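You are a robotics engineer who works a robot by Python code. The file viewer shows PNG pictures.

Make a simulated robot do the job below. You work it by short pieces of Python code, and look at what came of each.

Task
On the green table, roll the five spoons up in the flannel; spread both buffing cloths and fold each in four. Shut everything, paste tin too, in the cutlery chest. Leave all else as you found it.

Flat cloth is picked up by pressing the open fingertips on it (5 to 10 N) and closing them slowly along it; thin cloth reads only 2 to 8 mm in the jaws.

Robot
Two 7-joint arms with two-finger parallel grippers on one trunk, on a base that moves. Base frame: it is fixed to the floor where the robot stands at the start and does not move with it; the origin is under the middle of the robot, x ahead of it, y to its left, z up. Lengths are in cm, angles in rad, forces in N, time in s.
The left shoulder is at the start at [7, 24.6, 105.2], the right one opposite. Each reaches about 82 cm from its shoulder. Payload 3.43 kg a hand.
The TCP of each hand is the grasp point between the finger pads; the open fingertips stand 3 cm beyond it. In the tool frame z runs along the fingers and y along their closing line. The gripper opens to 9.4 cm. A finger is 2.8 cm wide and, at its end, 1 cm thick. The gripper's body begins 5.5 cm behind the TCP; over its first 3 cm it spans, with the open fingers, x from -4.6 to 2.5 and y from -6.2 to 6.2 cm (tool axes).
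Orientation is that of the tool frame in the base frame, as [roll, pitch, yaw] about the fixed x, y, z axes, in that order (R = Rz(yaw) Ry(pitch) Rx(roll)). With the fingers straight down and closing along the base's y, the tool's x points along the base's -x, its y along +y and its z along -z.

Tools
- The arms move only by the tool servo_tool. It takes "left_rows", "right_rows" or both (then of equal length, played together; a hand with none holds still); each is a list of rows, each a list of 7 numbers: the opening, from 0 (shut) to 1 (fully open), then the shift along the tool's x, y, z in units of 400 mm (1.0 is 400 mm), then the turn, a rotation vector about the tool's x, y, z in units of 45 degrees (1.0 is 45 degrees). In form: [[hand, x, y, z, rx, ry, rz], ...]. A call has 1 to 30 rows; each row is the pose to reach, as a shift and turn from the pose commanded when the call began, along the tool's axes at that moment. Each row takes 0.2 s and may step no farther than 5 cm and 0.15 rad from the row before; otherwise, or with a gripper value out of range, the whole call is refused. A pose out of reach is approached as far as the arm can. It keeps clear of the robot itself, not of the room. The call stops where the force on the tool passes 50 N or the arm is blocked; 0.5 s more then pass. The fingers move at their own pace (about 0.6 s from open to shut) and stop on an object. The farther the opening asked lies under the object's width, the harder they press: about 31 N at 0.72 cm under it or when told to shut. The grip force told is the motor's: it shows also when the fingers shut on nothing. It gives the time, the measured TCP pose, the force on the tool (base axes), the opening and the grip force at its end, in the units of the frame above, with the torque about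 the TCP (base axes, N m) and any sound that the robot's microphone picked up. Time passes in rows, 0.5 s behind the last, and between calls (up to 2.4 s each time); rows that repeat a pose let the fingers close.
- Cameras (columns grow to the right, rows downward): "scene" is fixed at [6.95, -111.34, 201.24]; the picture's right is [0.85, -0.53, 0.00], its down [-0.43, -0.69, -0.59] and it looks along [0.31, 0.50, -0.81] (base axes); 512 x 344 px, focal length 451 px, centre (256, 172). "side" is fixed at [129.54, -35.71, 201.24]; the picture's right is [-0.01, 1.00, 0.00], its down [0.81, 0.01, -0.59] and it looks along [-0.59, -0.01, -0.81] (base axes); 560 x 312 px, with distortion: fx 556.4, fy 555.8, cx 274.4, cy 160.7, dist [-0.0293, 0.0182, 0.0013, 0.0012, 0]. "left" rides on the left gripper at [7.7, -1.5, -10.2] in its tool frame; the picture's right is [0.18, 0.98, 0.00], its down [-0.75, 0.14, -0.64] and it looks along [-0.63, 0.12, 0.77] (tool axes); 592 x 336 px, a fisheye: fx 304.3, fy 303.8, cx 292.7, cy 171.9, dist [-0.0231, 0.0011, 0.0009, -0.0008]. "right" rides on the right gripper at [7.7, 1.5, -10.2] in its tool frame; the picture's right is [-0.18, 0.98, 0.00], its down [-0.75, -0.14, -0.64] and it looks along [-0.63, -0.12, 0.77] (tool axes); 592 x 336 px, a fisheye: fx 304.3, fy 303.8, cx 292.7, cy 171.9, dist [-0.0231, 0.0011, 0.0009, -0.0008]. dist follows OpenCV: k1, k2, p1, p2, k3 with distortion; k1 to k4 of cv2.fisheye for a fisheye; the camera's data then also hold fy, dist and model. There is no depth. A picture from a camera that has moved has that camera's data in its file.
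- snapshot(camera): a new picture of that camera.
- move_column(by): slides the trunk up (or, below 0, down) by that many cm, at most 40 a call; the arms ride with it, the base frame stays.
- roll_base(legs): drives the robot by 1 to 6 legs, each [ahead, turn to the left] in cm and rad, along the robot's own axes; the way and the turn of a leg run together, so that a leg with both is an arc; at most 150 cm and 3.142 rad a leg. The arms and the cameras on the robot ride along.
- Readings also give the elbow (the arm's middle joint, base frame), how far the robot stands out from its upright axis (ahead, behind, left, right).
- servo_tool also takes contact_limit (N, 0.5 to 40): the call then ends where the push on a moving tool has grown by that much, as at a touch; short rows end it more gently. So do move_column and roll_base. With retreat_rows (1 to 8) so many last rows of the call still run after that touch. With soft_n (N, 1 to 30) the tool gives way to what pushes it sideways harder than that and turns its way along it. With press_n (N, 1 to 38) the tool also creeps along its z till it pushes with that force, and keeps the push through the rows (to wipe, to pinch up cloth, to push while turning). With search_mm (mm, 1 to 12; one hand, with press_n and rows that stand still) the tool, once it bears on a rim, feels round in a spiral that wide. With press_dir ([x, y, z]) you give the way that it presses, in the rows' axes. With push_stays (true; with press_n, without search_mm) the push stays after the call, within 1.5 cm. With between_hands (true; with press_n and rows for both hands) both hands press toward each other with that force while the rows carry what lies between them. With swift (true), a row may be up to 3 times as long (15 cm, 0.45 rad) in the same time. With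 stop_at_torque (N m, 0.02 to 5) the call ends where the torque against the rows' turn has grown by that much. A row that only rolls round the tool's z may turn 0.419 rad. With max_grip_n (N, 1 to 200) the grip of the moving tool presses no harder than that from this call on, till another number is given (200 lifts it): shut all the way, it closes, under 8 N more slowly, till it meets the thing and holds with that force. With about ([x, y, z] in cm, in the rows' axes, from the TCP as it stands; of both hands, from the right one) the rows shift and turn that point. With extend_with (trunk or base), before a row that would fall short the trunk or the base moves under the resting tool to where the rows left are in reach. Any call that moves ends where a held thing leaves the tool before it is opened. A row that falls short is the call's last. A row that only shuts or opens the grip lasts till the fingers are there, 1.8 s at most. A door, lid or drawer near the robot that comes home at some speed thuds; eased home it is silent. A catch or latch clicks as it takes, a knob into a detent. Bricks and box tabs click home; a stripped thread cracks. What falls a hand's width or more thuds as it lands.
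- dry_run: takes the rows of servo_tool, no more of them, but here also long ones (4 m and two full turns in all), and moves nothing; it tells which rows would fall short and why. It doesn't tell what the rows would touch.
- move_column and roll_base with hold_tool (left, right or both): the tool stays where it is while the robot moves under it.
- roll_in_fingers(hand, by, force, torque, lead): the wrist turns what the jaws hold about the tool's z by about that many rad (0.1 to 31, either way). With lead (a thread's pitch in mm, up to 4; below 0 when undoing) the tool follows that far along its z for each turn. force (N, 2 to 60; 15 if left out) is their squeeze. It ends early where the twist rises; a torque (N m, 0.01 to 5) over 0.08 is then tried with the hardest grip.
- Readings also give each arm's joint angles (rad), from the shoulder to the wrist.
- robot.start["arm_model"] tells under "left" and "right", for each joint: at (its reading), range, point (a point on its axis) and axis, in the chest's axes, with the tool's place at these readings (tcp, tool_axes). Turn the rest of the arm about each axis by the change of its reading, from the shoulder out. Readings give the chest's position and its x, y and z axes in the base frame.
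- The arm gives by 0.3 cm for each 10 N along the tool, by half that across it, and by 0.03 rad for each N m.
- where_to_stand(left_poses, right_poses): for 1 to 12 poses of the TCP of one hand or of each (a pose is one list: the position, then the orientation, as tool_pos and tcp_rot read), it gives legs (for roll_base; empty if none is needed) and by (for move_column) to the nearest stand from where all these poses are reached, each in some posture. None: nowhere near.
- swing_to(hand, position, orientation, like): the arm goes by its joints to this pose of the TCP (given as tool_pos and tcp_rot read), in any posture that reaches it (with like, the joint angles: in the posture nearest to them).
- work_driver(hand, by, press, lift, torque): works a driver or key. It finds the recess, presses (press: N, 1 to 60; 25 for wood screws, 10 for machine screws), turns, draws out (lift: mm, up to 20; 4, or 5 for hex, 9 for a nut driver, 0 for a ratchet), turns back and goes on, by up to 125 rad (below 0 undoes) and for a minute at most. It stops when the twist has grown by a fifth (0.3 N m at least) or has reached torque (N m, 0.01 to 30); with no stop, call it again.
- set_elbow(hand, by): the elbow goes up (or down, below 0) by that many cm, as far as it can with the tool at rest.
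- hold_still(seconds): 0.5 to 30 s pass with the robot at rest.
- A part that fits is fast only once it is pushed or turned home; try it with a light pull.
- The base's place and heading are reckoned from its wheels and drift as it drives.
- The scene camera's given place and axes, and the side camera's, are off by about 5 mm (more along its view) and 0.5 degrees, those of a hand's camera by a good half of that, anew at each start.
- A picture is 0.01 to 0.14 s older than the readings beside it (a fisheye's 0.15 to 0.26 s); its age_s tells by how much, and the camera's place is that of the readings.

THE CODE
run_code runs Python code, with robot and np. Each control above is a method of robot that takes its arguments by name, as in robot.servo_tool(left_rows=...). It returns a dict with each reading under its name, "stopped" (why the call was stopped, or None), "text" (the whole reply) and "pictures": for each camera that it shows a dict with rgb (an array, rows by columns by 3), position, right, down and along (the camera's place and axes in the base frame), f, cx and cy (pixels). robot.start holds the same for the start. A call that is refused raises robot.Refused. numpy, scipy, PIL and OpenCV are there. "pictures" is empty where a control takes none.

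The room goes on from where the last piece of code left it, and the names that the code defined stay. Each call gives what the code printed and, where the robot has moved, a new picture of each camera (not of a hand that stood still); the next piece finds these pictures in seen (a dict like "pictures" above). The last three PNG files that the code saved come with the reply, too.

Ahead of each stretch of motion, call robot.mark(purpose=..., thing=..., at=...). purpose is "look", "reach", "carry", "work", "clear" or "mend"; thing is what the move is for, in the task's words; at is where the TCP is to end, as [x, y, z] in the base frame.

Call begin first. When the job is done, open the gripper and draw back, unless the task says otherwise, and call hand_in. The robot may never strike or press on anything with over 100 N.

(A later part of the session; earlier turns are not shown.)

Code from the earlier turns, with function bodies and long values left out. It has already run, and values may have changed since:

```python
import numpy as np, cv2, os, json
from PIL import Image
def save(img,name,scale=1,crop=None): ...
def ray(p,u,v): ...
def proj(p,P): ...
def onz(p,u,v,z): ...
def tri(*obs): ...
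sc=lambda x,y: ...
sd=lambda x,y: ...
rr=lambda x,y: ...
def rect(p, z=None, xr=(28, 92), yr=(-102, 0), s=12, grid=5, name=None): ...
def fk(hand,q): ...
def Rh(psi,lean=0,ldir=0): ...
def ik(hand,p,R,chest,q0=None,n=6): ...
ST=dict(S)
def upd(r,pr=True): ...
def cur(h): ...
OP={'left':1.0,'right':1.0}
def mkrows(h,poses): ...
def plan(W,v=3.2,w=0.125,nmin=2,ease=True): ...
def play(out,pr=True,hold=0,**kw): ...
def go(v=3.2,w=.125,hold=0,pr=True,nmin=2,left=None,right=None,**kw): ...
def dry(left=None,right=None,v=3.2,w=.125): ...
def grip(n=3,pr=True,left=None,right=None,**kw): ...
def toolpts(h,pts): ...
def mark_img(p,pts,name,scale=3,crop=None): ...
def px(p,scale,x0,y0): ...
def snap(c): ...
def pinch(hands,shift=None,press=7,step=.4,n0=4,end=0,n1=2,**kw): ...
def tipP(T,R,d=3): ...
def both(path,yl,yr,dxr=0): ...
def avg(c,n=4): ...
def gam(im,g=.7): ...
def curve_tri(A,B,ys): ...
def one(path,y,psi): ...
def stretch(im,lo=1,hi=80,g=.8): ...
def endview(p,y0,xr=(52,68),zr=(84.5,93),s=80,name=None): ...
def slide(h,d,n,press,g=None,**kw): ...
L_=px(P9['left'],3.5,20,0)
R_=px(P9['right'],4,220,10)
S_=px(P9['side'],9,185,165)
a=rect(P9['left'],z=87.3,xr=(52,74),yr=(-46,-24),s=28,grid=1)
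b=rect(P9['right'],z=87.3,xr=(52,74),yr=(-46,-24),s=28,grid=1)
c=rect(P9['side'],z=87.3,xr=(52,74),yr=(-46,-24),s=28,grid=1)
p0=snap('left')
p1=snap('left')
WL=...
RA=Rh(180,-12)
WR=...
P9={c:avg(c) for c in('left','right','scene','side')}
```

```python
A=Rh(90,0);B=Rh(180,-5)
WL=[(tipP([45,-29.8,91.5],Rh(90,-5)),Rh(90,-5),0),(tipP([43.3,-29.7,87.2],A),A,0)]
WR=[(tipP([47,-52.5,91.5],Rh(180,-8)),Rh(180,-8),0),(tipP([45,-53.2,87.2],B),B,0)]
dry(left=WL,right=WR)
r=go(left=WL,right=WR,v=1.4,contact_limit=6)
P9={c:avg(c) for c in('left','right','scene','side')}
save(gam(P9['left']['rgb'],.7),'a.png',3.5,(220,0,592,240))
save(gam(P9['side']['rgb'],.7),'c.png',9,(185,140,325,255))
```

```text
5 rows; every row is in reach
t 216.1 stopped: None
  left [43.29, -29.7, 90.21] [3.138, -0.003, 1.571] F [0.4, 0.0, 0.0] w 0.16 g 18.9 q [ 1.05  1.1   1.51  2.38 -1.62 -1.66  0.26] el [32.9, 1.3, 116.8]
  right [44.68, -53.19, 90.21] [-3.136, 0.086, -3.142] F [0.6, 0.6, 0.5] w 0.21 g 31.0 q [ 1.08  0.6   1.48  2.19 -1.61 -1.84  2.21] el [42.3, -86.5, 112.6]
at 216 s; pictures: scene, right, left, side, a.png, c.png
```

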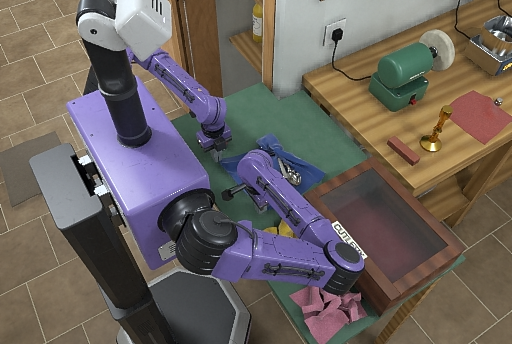

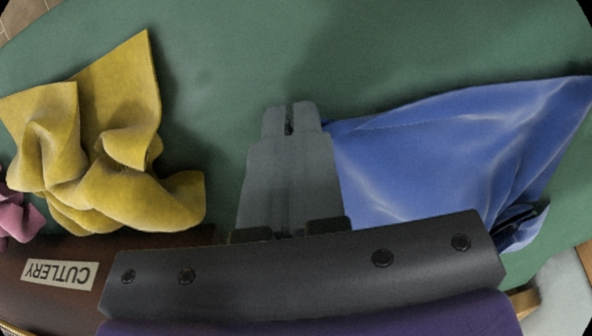

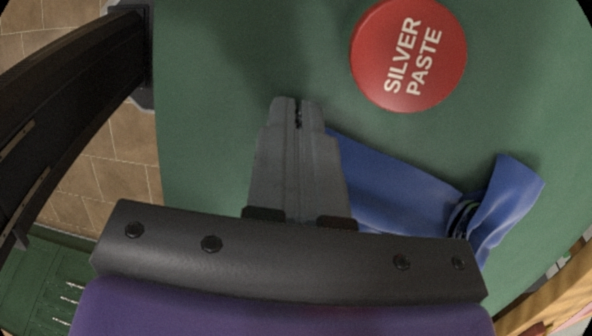

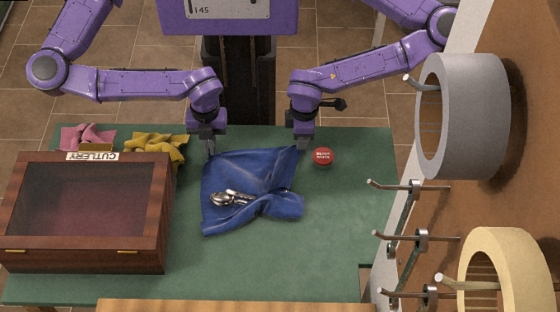

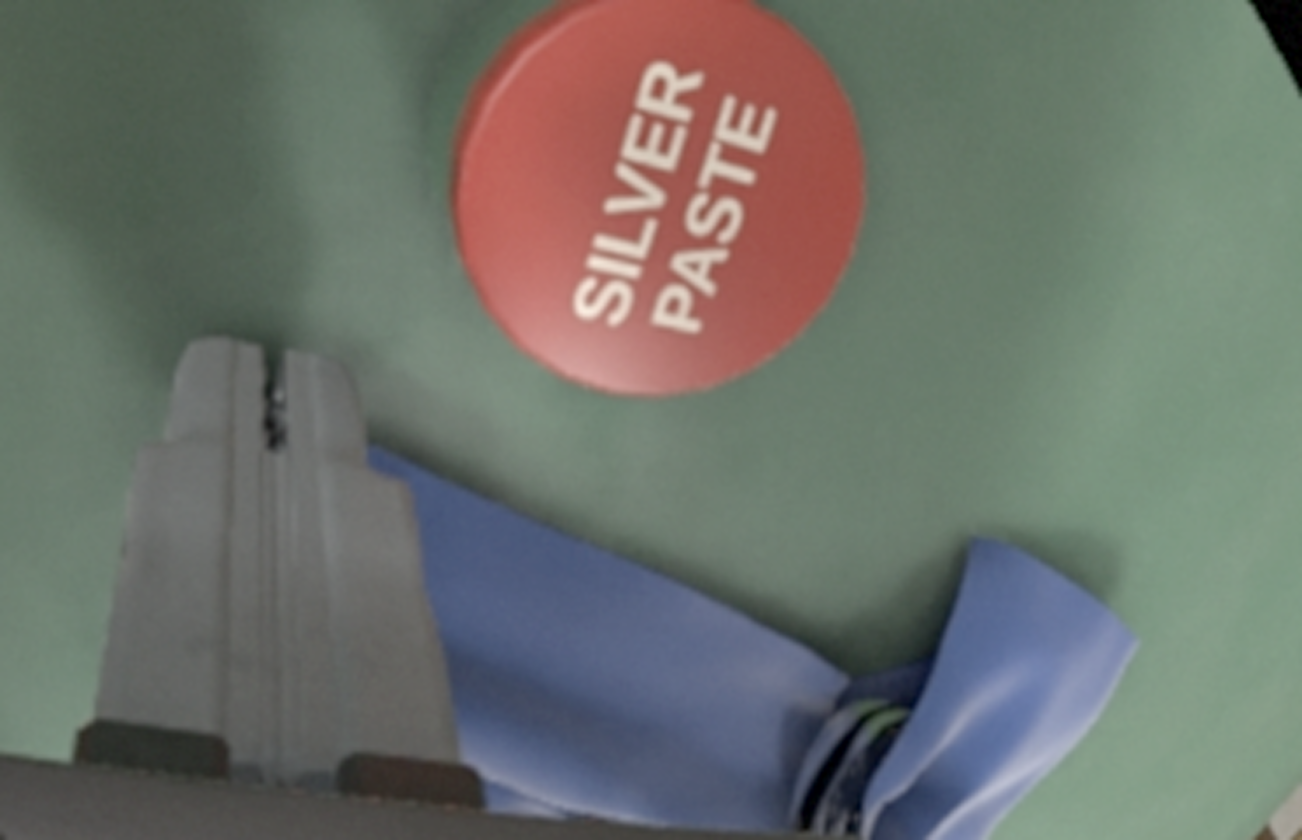

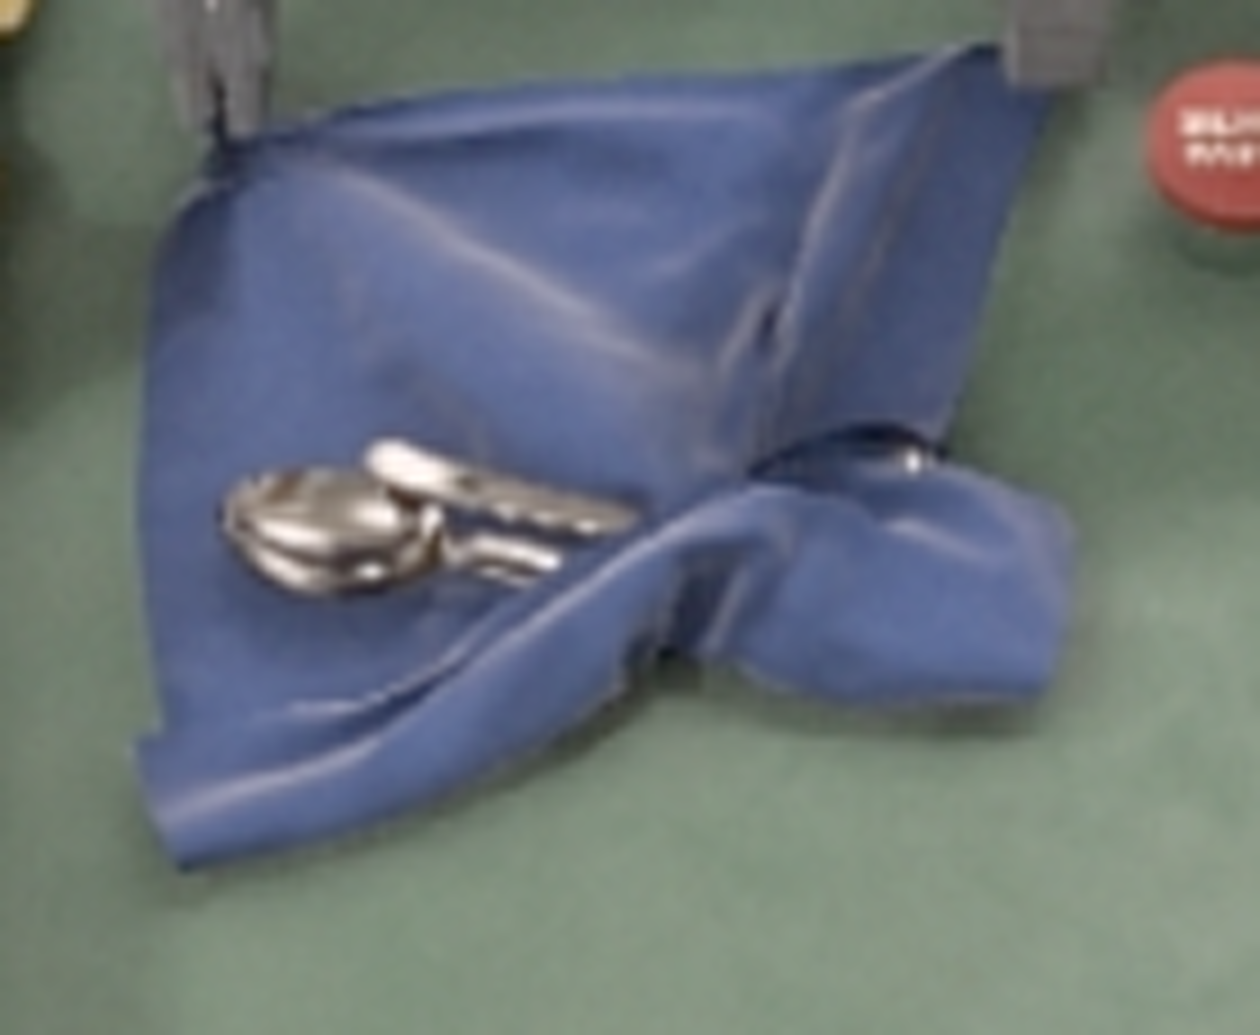

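```python
r=go(left=one([(42.7,87.3,0,2),(42.5,89,0,2.6)],-29.5,90)+one([(49,94,0,3.5),(57,93,0,4)],-29.8,90),v=2.0,max_grip_n=200)
P9={c:avg(c) for c in('left','right','scene','side')}
save(gam(P9['left']['rgb'],.7),'b.png',4,(140,0,460,230))
a=rect(P9['left'],z=87.3,xr=(48,68),yr=(-46,-24),s=28,grid=1)
b=rect(P9['scene'],z=87.3,xr=(48,68),yr=(-46,-24),s=28,grid=1)
c=rect(P9['side'],z=87.3,xr=(48,68),yr=(-46,-24),s=28,grid=1)
Image.fromarray(gam(np.hstack([a,b,c]))).save('a.png')
```

```text
t 218.9 stopped: None
  left [56.96, -29.77, 95.97] [-3.142, 0.002, 1.571] F [-0.4, -0.1, -0.2] w 4.07 g 0.1 q [ 1.22  0.92  1.67  1.99 -1.27 -1.8   0.05] el [38.2, -2.1, 118.3]
  right [44.69, -53.18, 90.2] [-3.136, 0.087, -3.142] F [0.7, 0.4, 0.5] w 0.21 g 30.9 q [ 1.08  0.6   1.48  2.19 -1.62 -1.84  2.21] el [42.3, -86.5, 112.6]
at 219 s; pictures: scene, left, side, b.png, a.png
```

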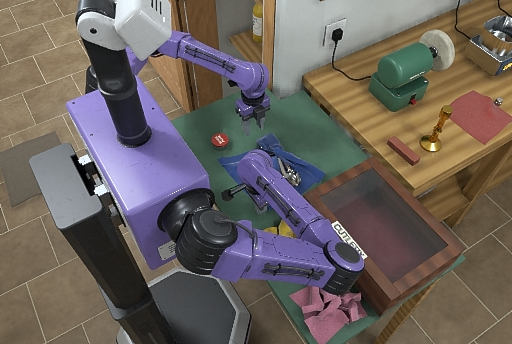

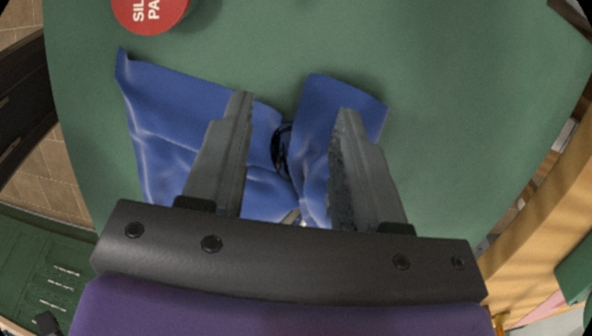

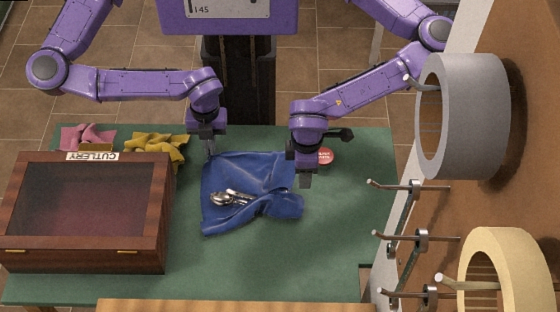

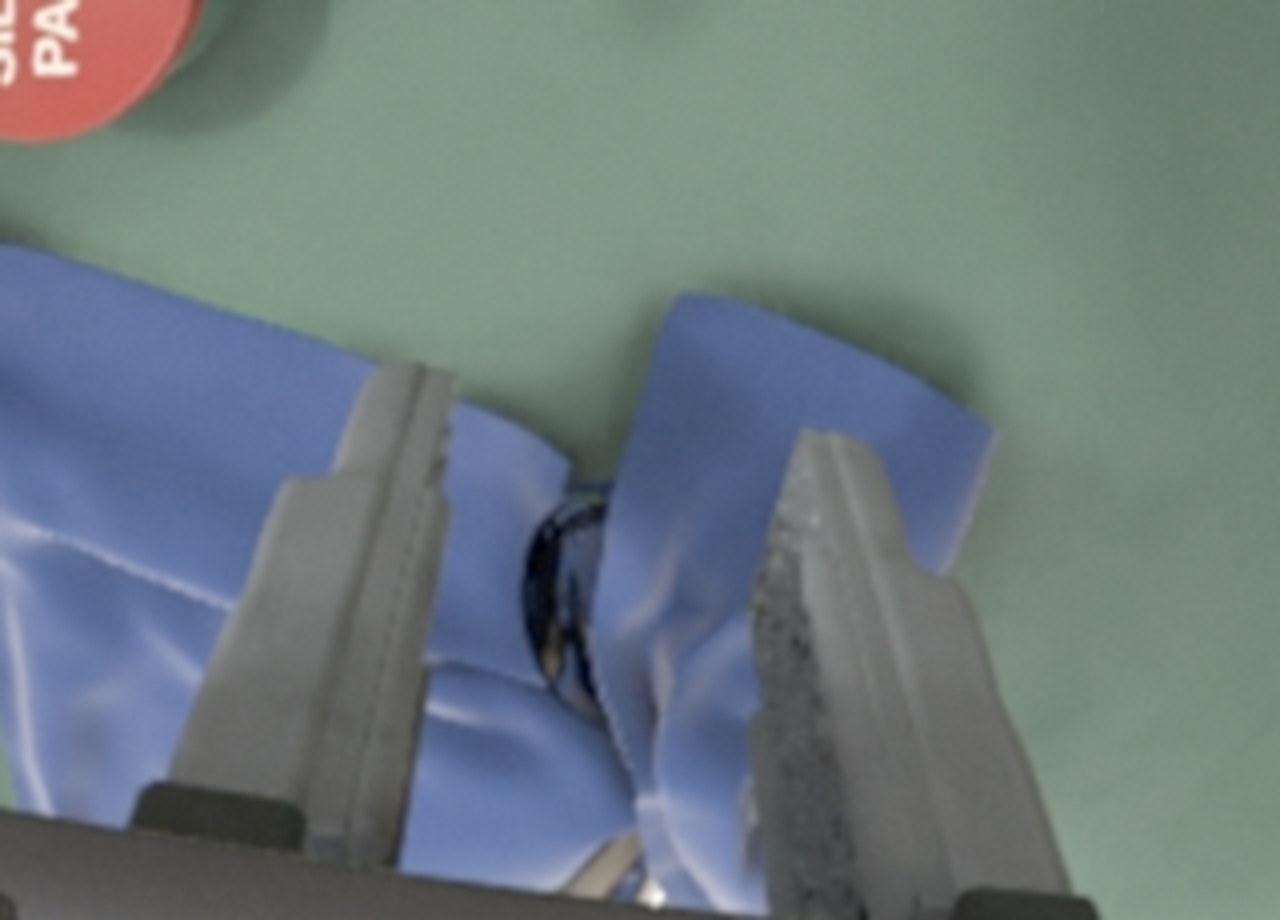

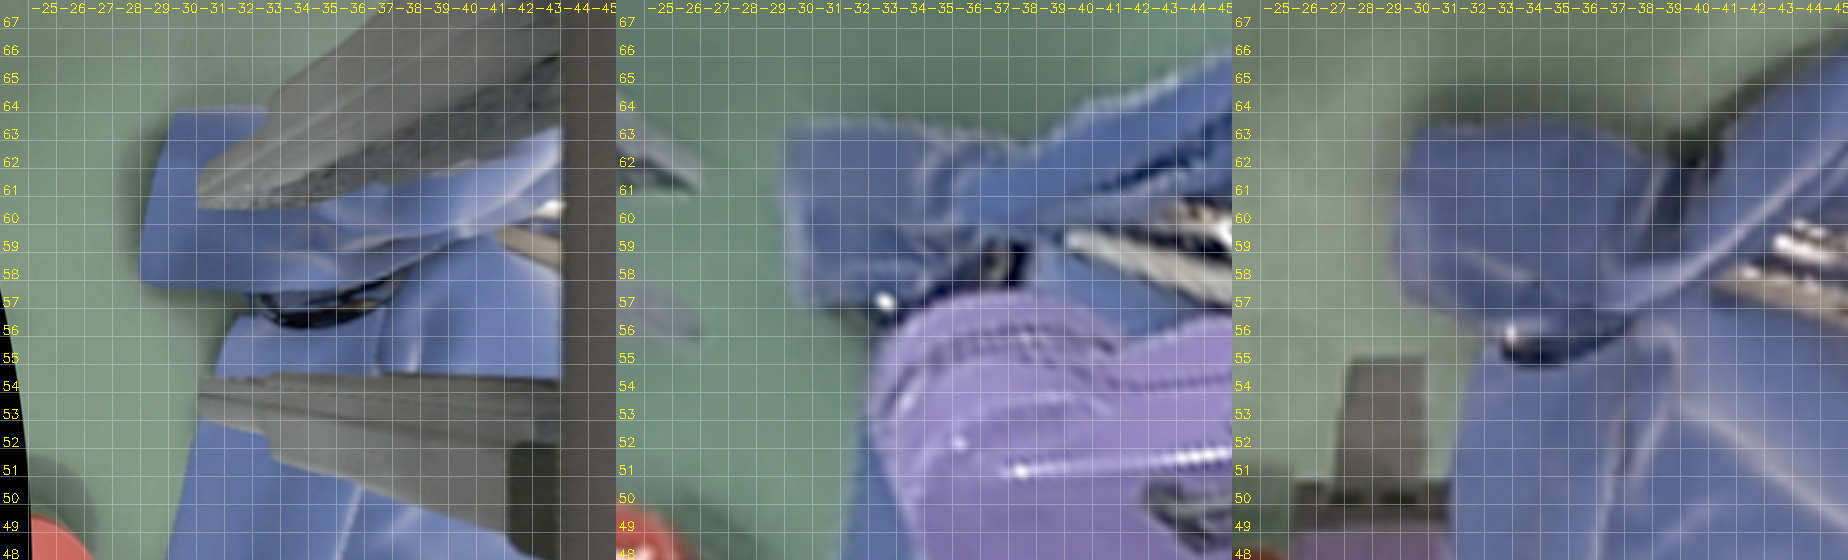

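```python
r=go(left=one([(58.6,90,0,3.3),(58.7,86.5,0,3.3)],-30.1,90),v=1.6,pr=False)
r=pinch(['left'],n0=2,n1=3,press=5,max_grip_n=18)
assert ST['left_gripper_width']>.1
r=go(left=one([(59,89,0,0)],-30,90)+one([(63,94,5,0)],-29.3,90)+one([(68,93,8,0)],-28.6,90)+one([(70.3,89,8,0)],-28.3,90),v=1.5)
P9={c:avg(c) for c in('left','right','scene','side')}
save(gam(P9['left']['rgb'],.7),'a.png',3.5,(20,0,400,260))
save(gam(P9['side']['rgb'],.7),'c.png',9,(185,140,325,255))
save(gam(P9['scene']['rgb'],.7),'b.png',10,(215,115,335,200))
```

```text
t 223.2 stopped: None
  left [58.74, -30.18, 89.23] [3.138, 0.0, 1.569] F [-0.3, 0.4, 4.9] w 0.18 g 18.7 q [ 1.11  0.83  1.64  1.82 -1.44 -1.66 -0.06] el [39.0, -3.9, 115.4]
  right [44.65, -53.21, 90.2] [-3.136, 0.087, -3.142] F [0.5, 0.2, 0.4] w 0.21 g 31.3 q [ 1.08  0.6   1.48  2.19 -1.62 -1.84  2.21] el [42.3, -86.5, 112.6]

t 226.7 stopped: None
  left [70.69, -28.34, 91.8] [-2.993, 0.002, 1.576] F [-2.1, -1.9, 2.2] w 0.18 g 18.6 q [ 1.23  0.5   1.71  1.12 -1.14 -1.87 -0.37] el [44.8, -11.8, 116.4]
  right [44.7, -53.19, 90.21] [-3.138, 0.089, 3.141] F [1.6, 1.4, 1.0] w 0.21 g 31.5 q [ 1.08  0.6   1.48  2.19 -1.62 -1.84  2.21] el [42.3, -86.5, 112.6]
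at 227 s; pictures: scene, left, side, a.png, c.png, b.png
```

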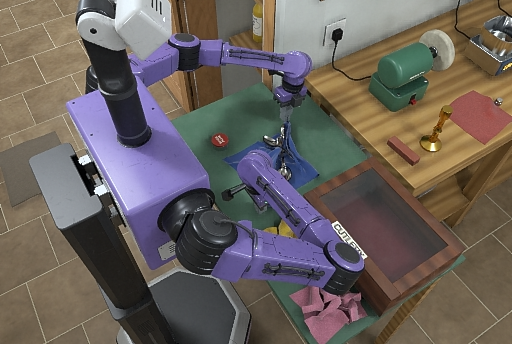

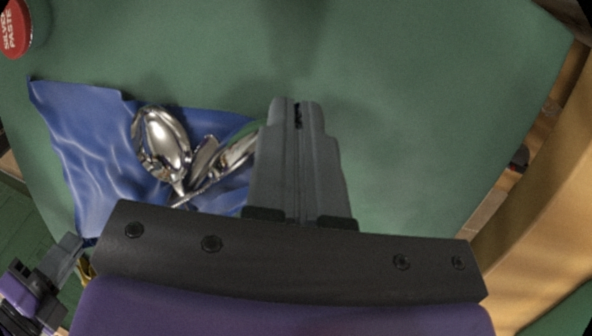

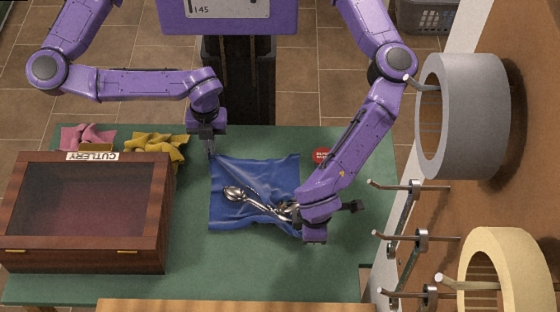

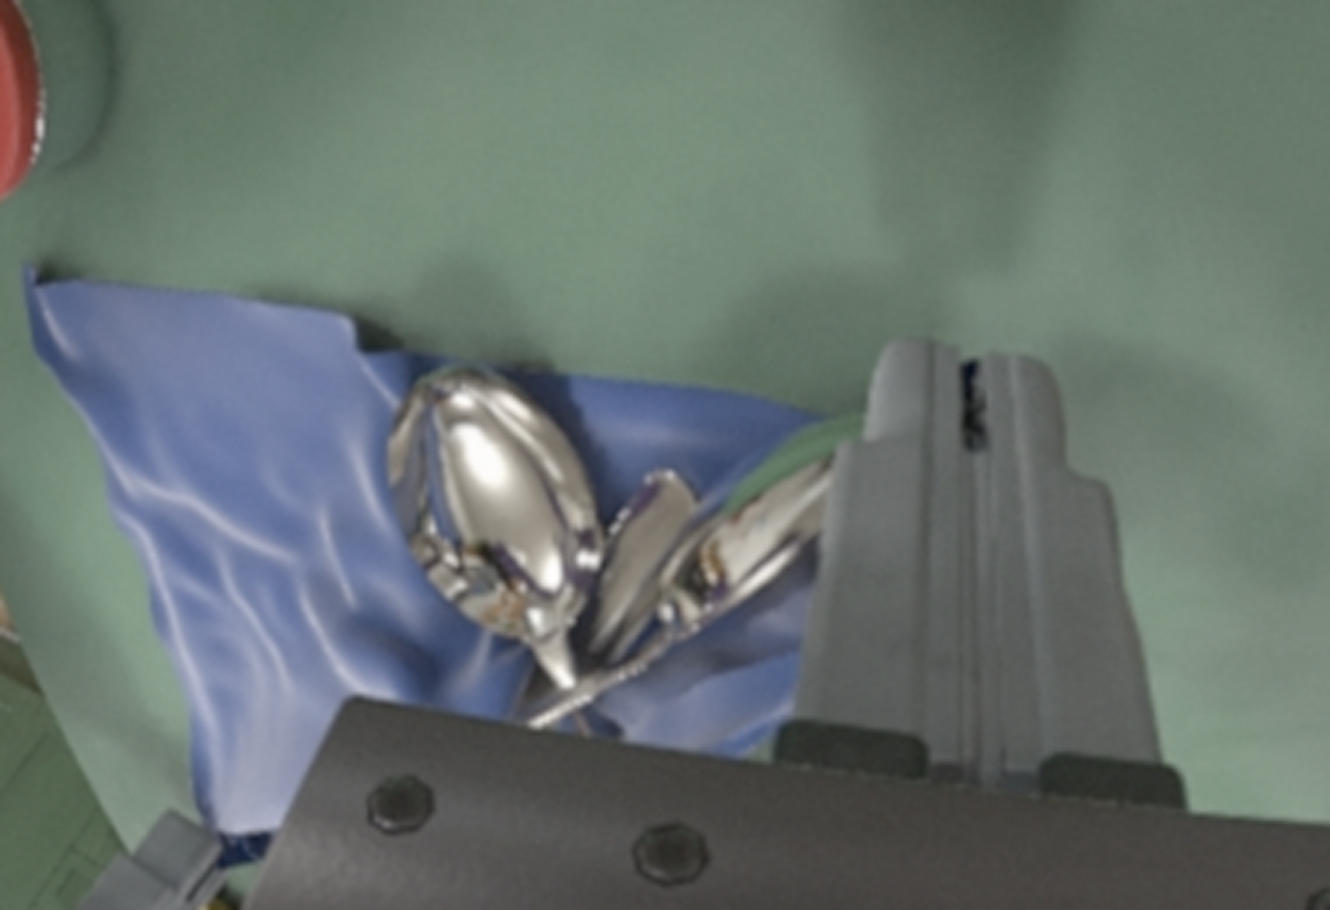

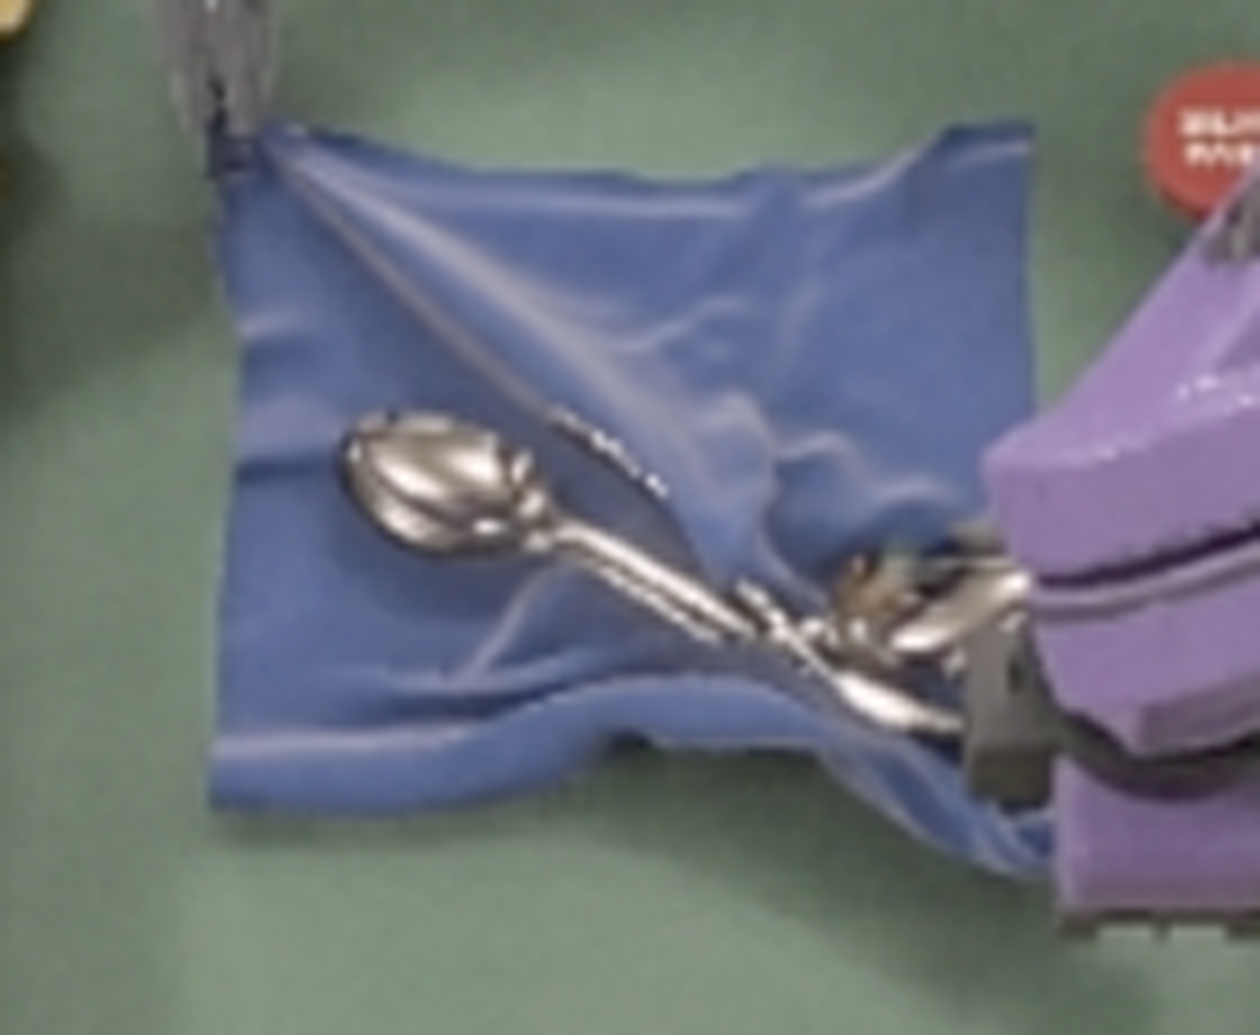

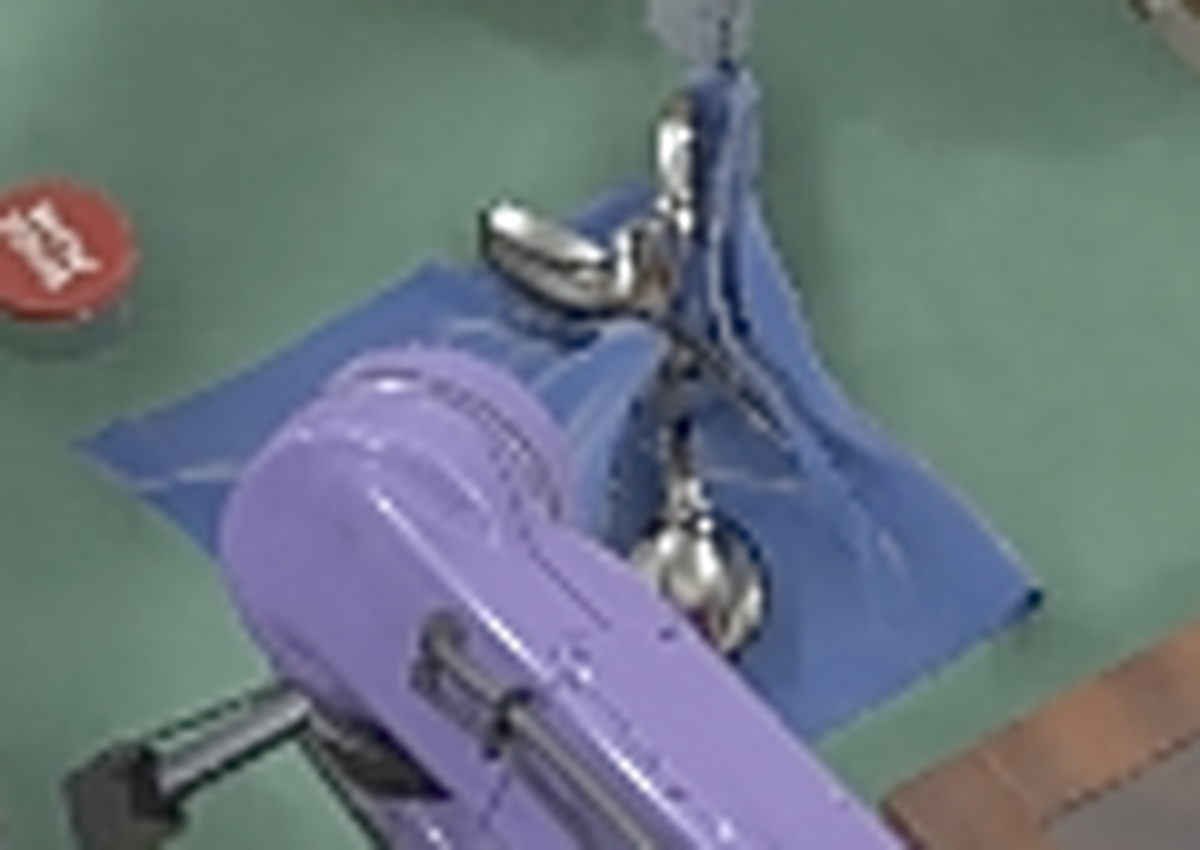

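```python
B=Rh(180,-5)
r=go(left=one([(69.8,86.9,5,0)],-28.8,90),v=1.2,pr=False)
WL=one([(70.6,86.8,5,2),(73,86.9,3,2.6),(73.5,90,0,3),(65,95,0,3)],-28,90)
WR=[(tipP([44.9,-53.8,87],B),B,2),(tipP([44.3,-54.5,87.3],B),B,3),(tipP([45,-54,91],B),B,3.5),(tipP([55,-51,97],Rh(200)),Rh(200),3.5)]
r=go(left=WL,right=WR,v=2,max_grip_n=200)
P9={c:avg(c) for c in('left','right','scene','side')}
save(gam(P9['left']['rgb'],.7),'a.png',3.5,(60,0,440,260))
save(gam(P9['side']['rgb'],.7),'c.png',9,(185,140,325,255))
save(gam(P9['right']['rgb'],.7),'b.png',3.5,(212,0,592,240))
```

```text
t 230.9 stopped: None
  left [64.99, -28.01, 98.02] [3.14, -0.004, 1.569] F [-0.2, 0.0, -0.4] w 2.99 g 0.0 q [ 1.3   0.8   1.7   1.67 -1.19 -1.85 -0.12] el [41.0, -4.6, 119.1]
  right [55.01, -51.02, 99.98] [3.135, -0.002, -2.794] F [-0.3, 0.0, -0.1] w 3.4 g 0.0 q [ 1.29  0.49  1.69  1.88 -1.15 -1.99  1.69] el [45.9, -83.4, 117.6]
at 231 s; pictures: scene, right, left, side, a.png, c.png, b.png
```

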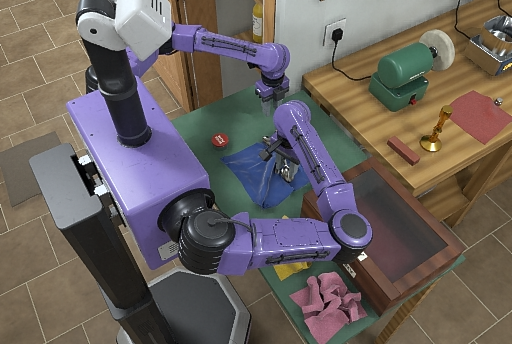

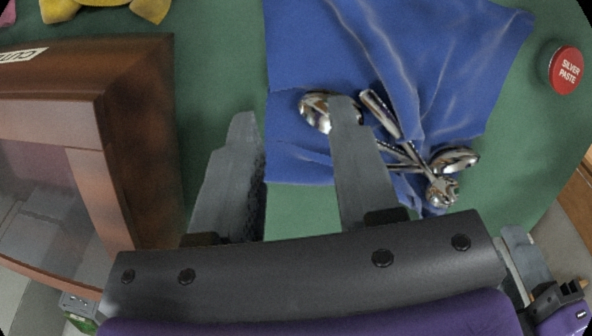

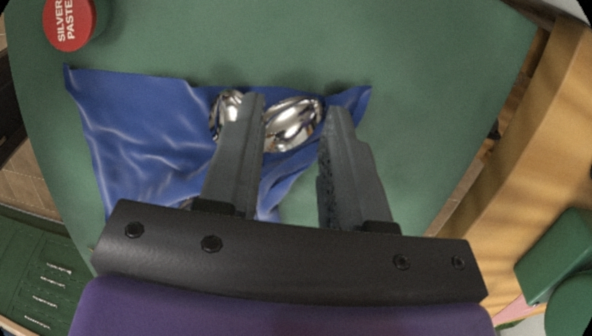

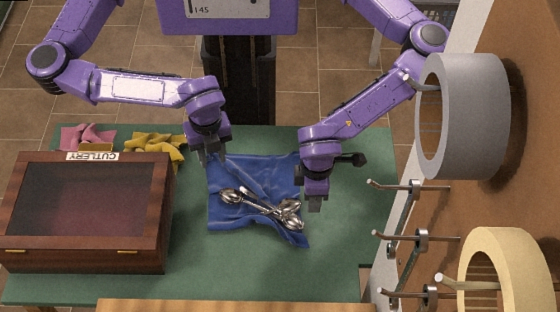

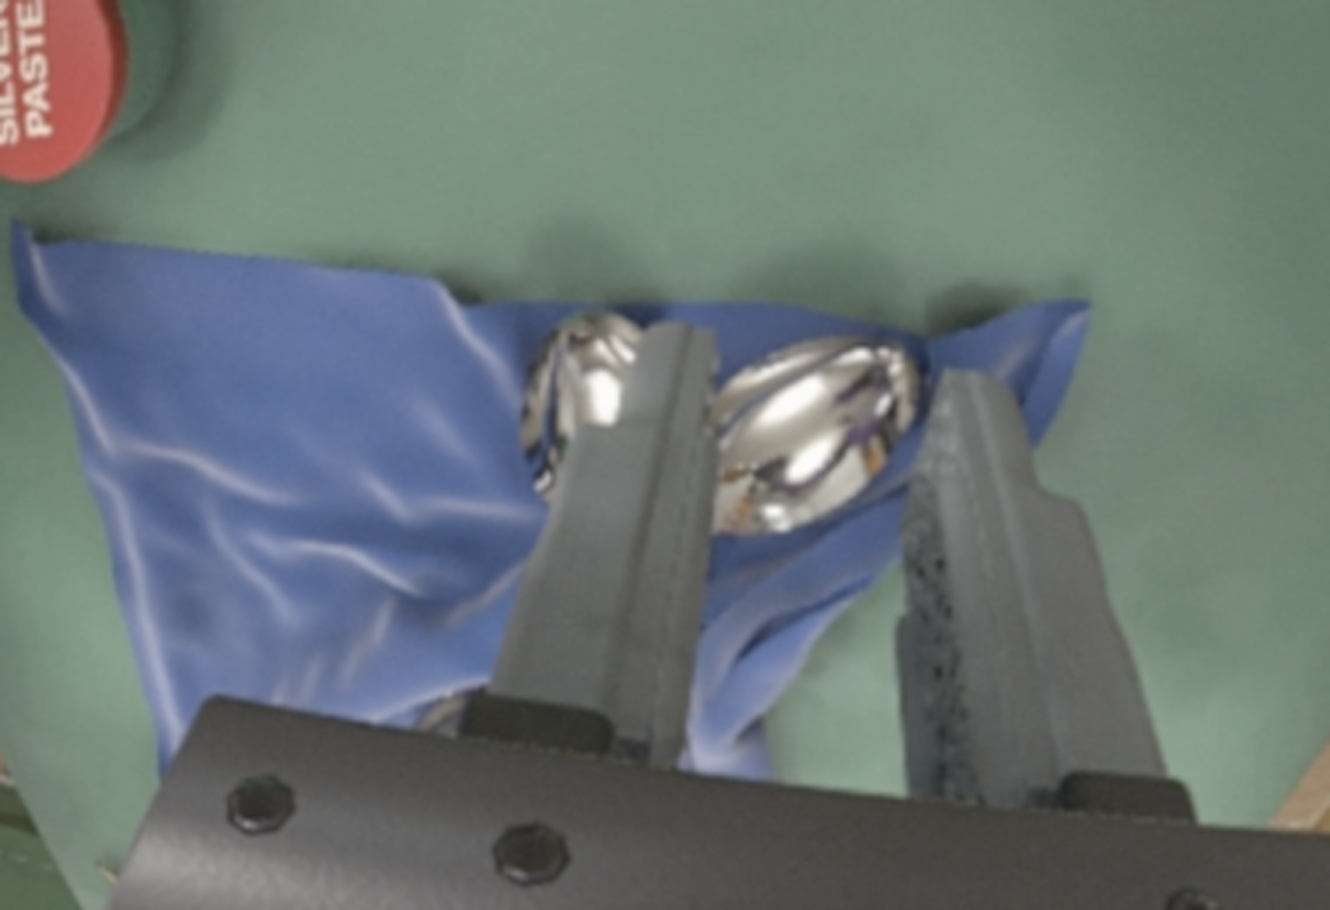

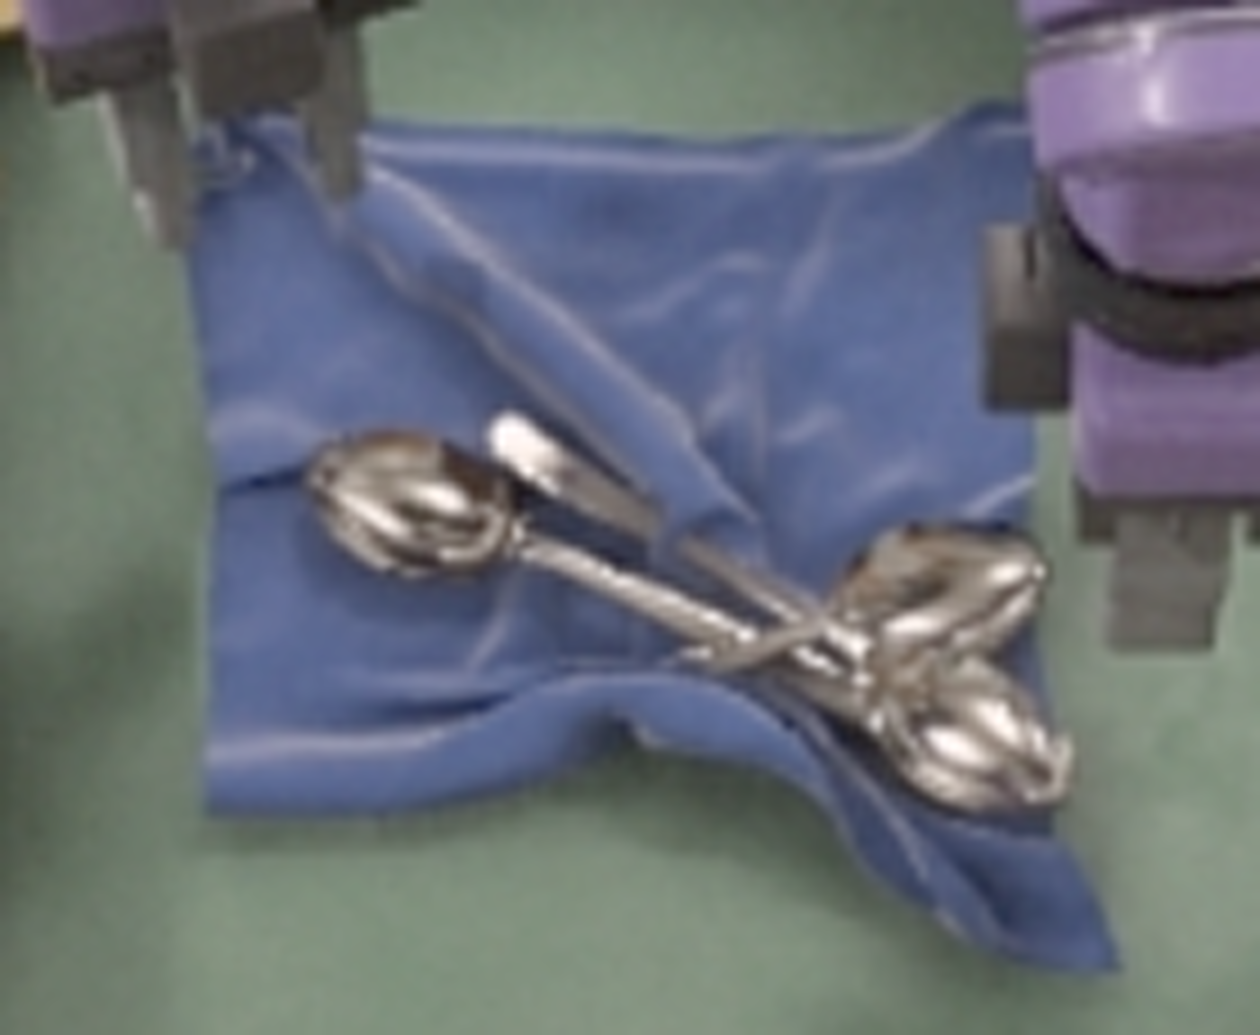

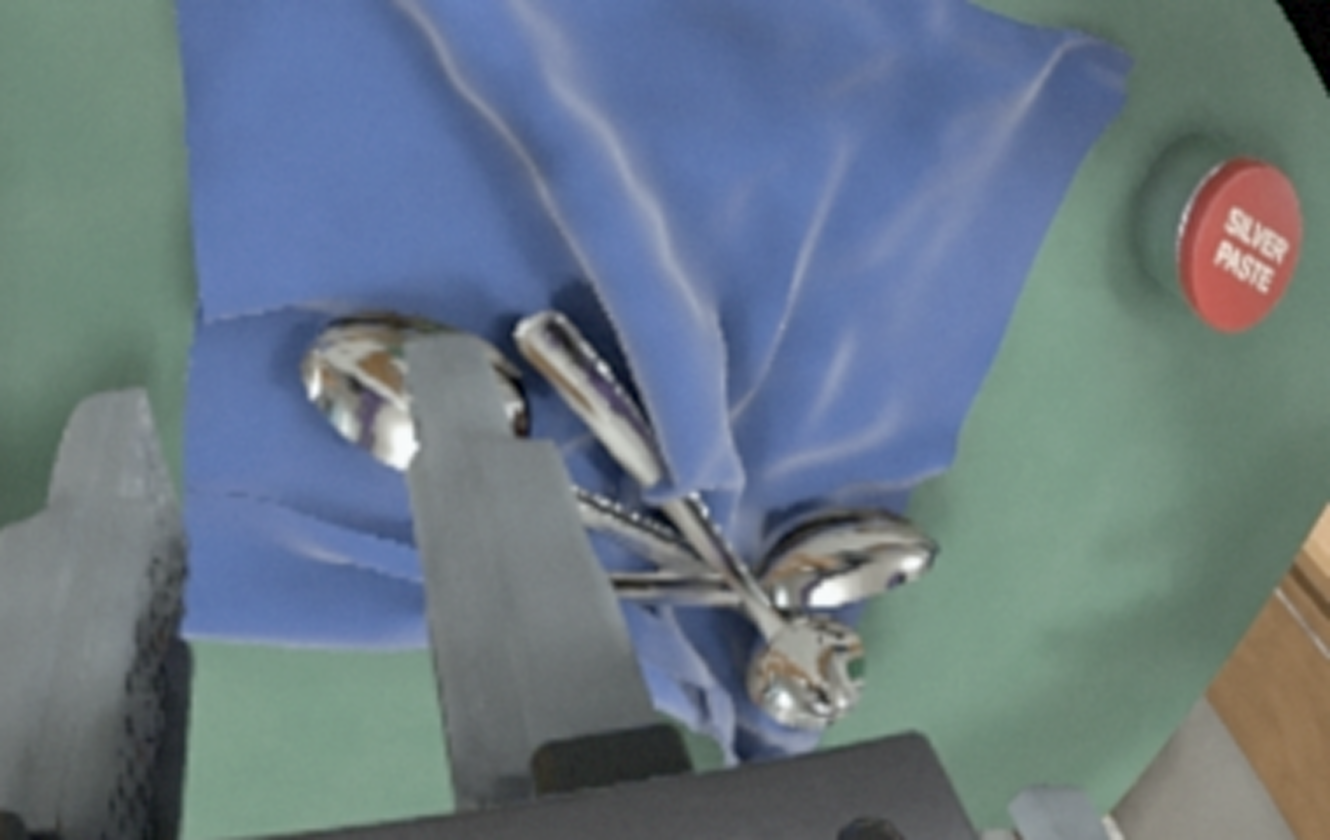

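```python
L_=px(P9['left'],3.5,60,0);R_=px(P9['right'],3.5,212,0);S_=px(P9['side'],9,185,140)
print('S1 tip',tri(R_(528,322),S_(497,420)),'neck',tri(R_(778,632),S_(878,692)),'snag',tri(R_(672,495),S_(668,545)),'bowl tip',tri(L_(912,352),S_(1068,782)))
print('S23 bowl tip',tri(R_(935,548),S_(1045,568),L_(590,315)),'neck',tri(R_(757,585),S_(845,617)),'handle',tri(R_(612,585),S_(715,665)))
print('S45 bowl tip',tri(R_(305,365),S_(308,475)),'neck',onz(*S_(520,540),88),'handle',tri(R_(700,565),S_(745,635)))
save(gam(P9['right']['rgb'],.7),'a.png',9,(350,75,490,215))
rect(P9['side'],z=88,xr=(42,74),yr=(-58,-24),s=30,grid=2,name='b.png')
```

```text
S1 tip (array([ 55.9 , -45.2 ,  88.81]), [0.05, 0.05]) neck (array([ 63.89, -34.76,  88.54]), [0.13, 0.13]) snag (array([ 59.73, -40.32,  88.9 ]), [0.13, 0.13]) bowl tip (array([ 67.02, -29.68,  88.85]), [0.42, 0.42])
S23 bowl tip (array([ 60.26, -30.23,  88.1 ]), [0.05, 0.41, 0.43]) neck (array([ 62.06, -36.01,  88.76]), [0.31, 0.31]) handle (array([ 63.24, -39.68,  88.03]), [0.61, 0.61])
S45 bowl tip (array([ 57.81, -50.02,  88.99]), [0.06, 0.06]) neck [ 59.14883075 -44.41567366  88.        ] handle (array([ 62.11, -38.25,  88.33]), [0.13, 0.13])
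at 231 s; pictures: a.png, b.png
```

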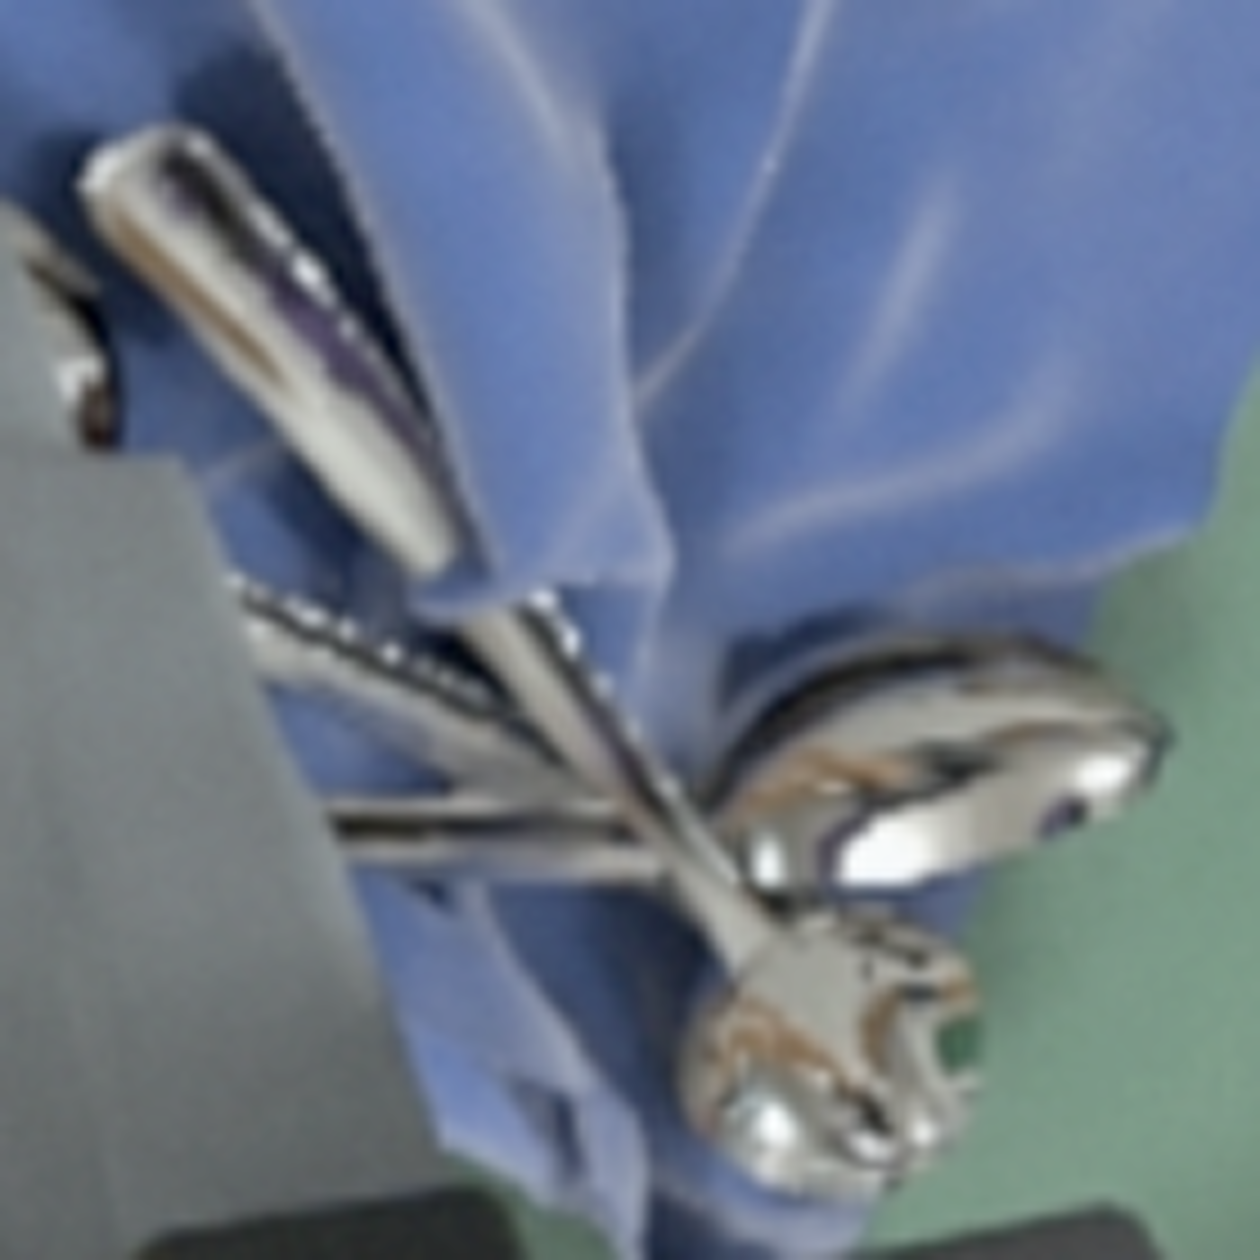

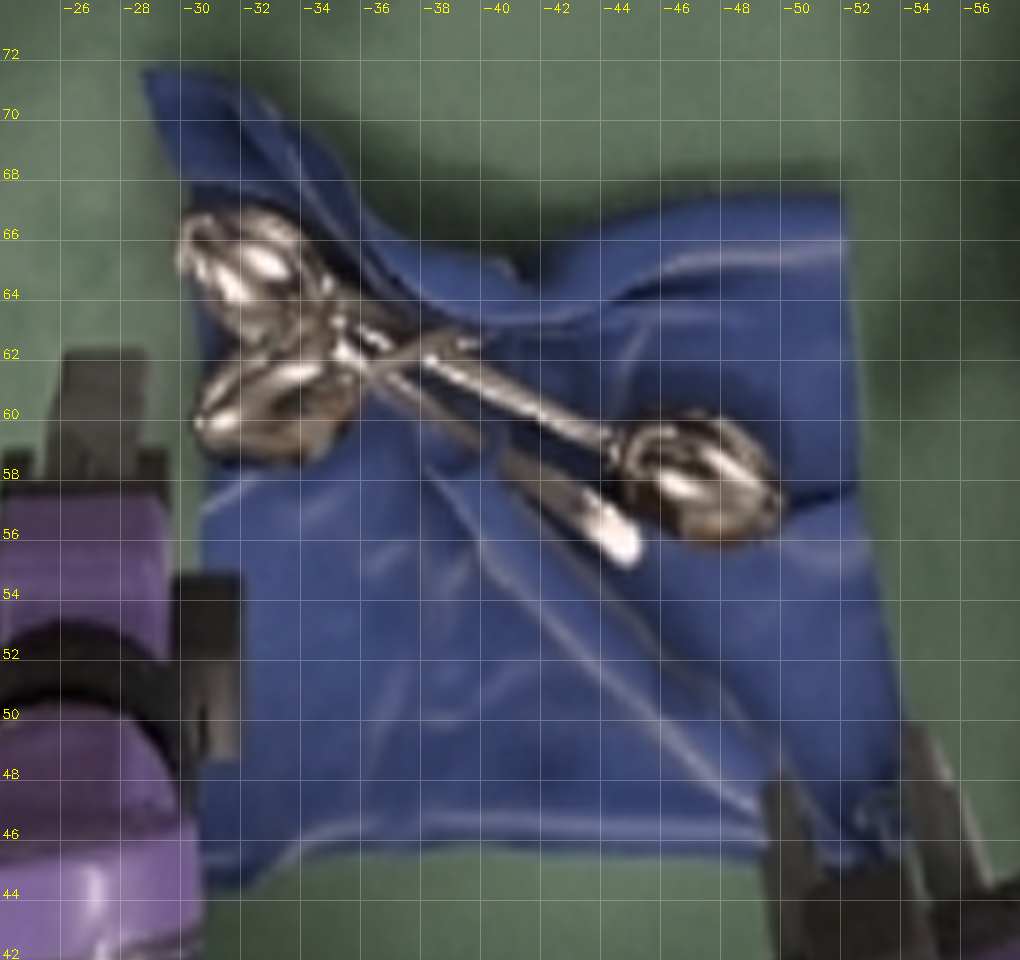

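```python
robot.mark(purpose='mend',thing='spoon caught in the flannel',at=[65.4,-32.3,91])
A=Rh(55);B=Rh(232)
WL=[([65.5,-31,97.5],Rh(70),4.6),([65.4,-32.2,95.5],A,4.8)]
WR=[([54,-45,97],Rh(218),1),([53.8,-40.8,93],B,0)]
dry(left=WL,right=WR)
r=go(left=WL,right=WR,v=2)
P9={c:avg(c) for c in('left','right','scene','side')}
save(gam(P9['left']['rgb'],.7),'a.png',4,(140,0,460,230))
a=rect(P9['left'],z=88.8,xr=(54,72),yr=(-46,-26),s=34,grid=1)
b=rect(P9['right'],z=88.8,xr=(48,66),yr=(-52,-32),s=34,grid=1)
Image.fromarray(gam(np.hstack([a,b]))).save('b.png')
```

```text
7 rows; every row is in reach
t 233.0 stopped: None
  left [65.41, -32.23, 95.49] [3.14, 0.005, 0.962] F [-0.3, 0.0, 0.0] w 4.78 g 0.0 q [ 1.22  0.67  1.74  1.6  -1.26 -1.84 -0.69] el [42.7, -7.6, 116.9]
  right [53.81, -40.85, 92.95] [-3.135, -0.003, -2.234] F [0.1, -0.1, 0.7] w 0.0 g 24.6 q [ 1.11  0.13  1.67  1.58 -1.39 -1.97  1.16] el [46.0, -73.4, 112.1]
at 233 s; pictures: scene, right, left, side, a.png, b.png
```

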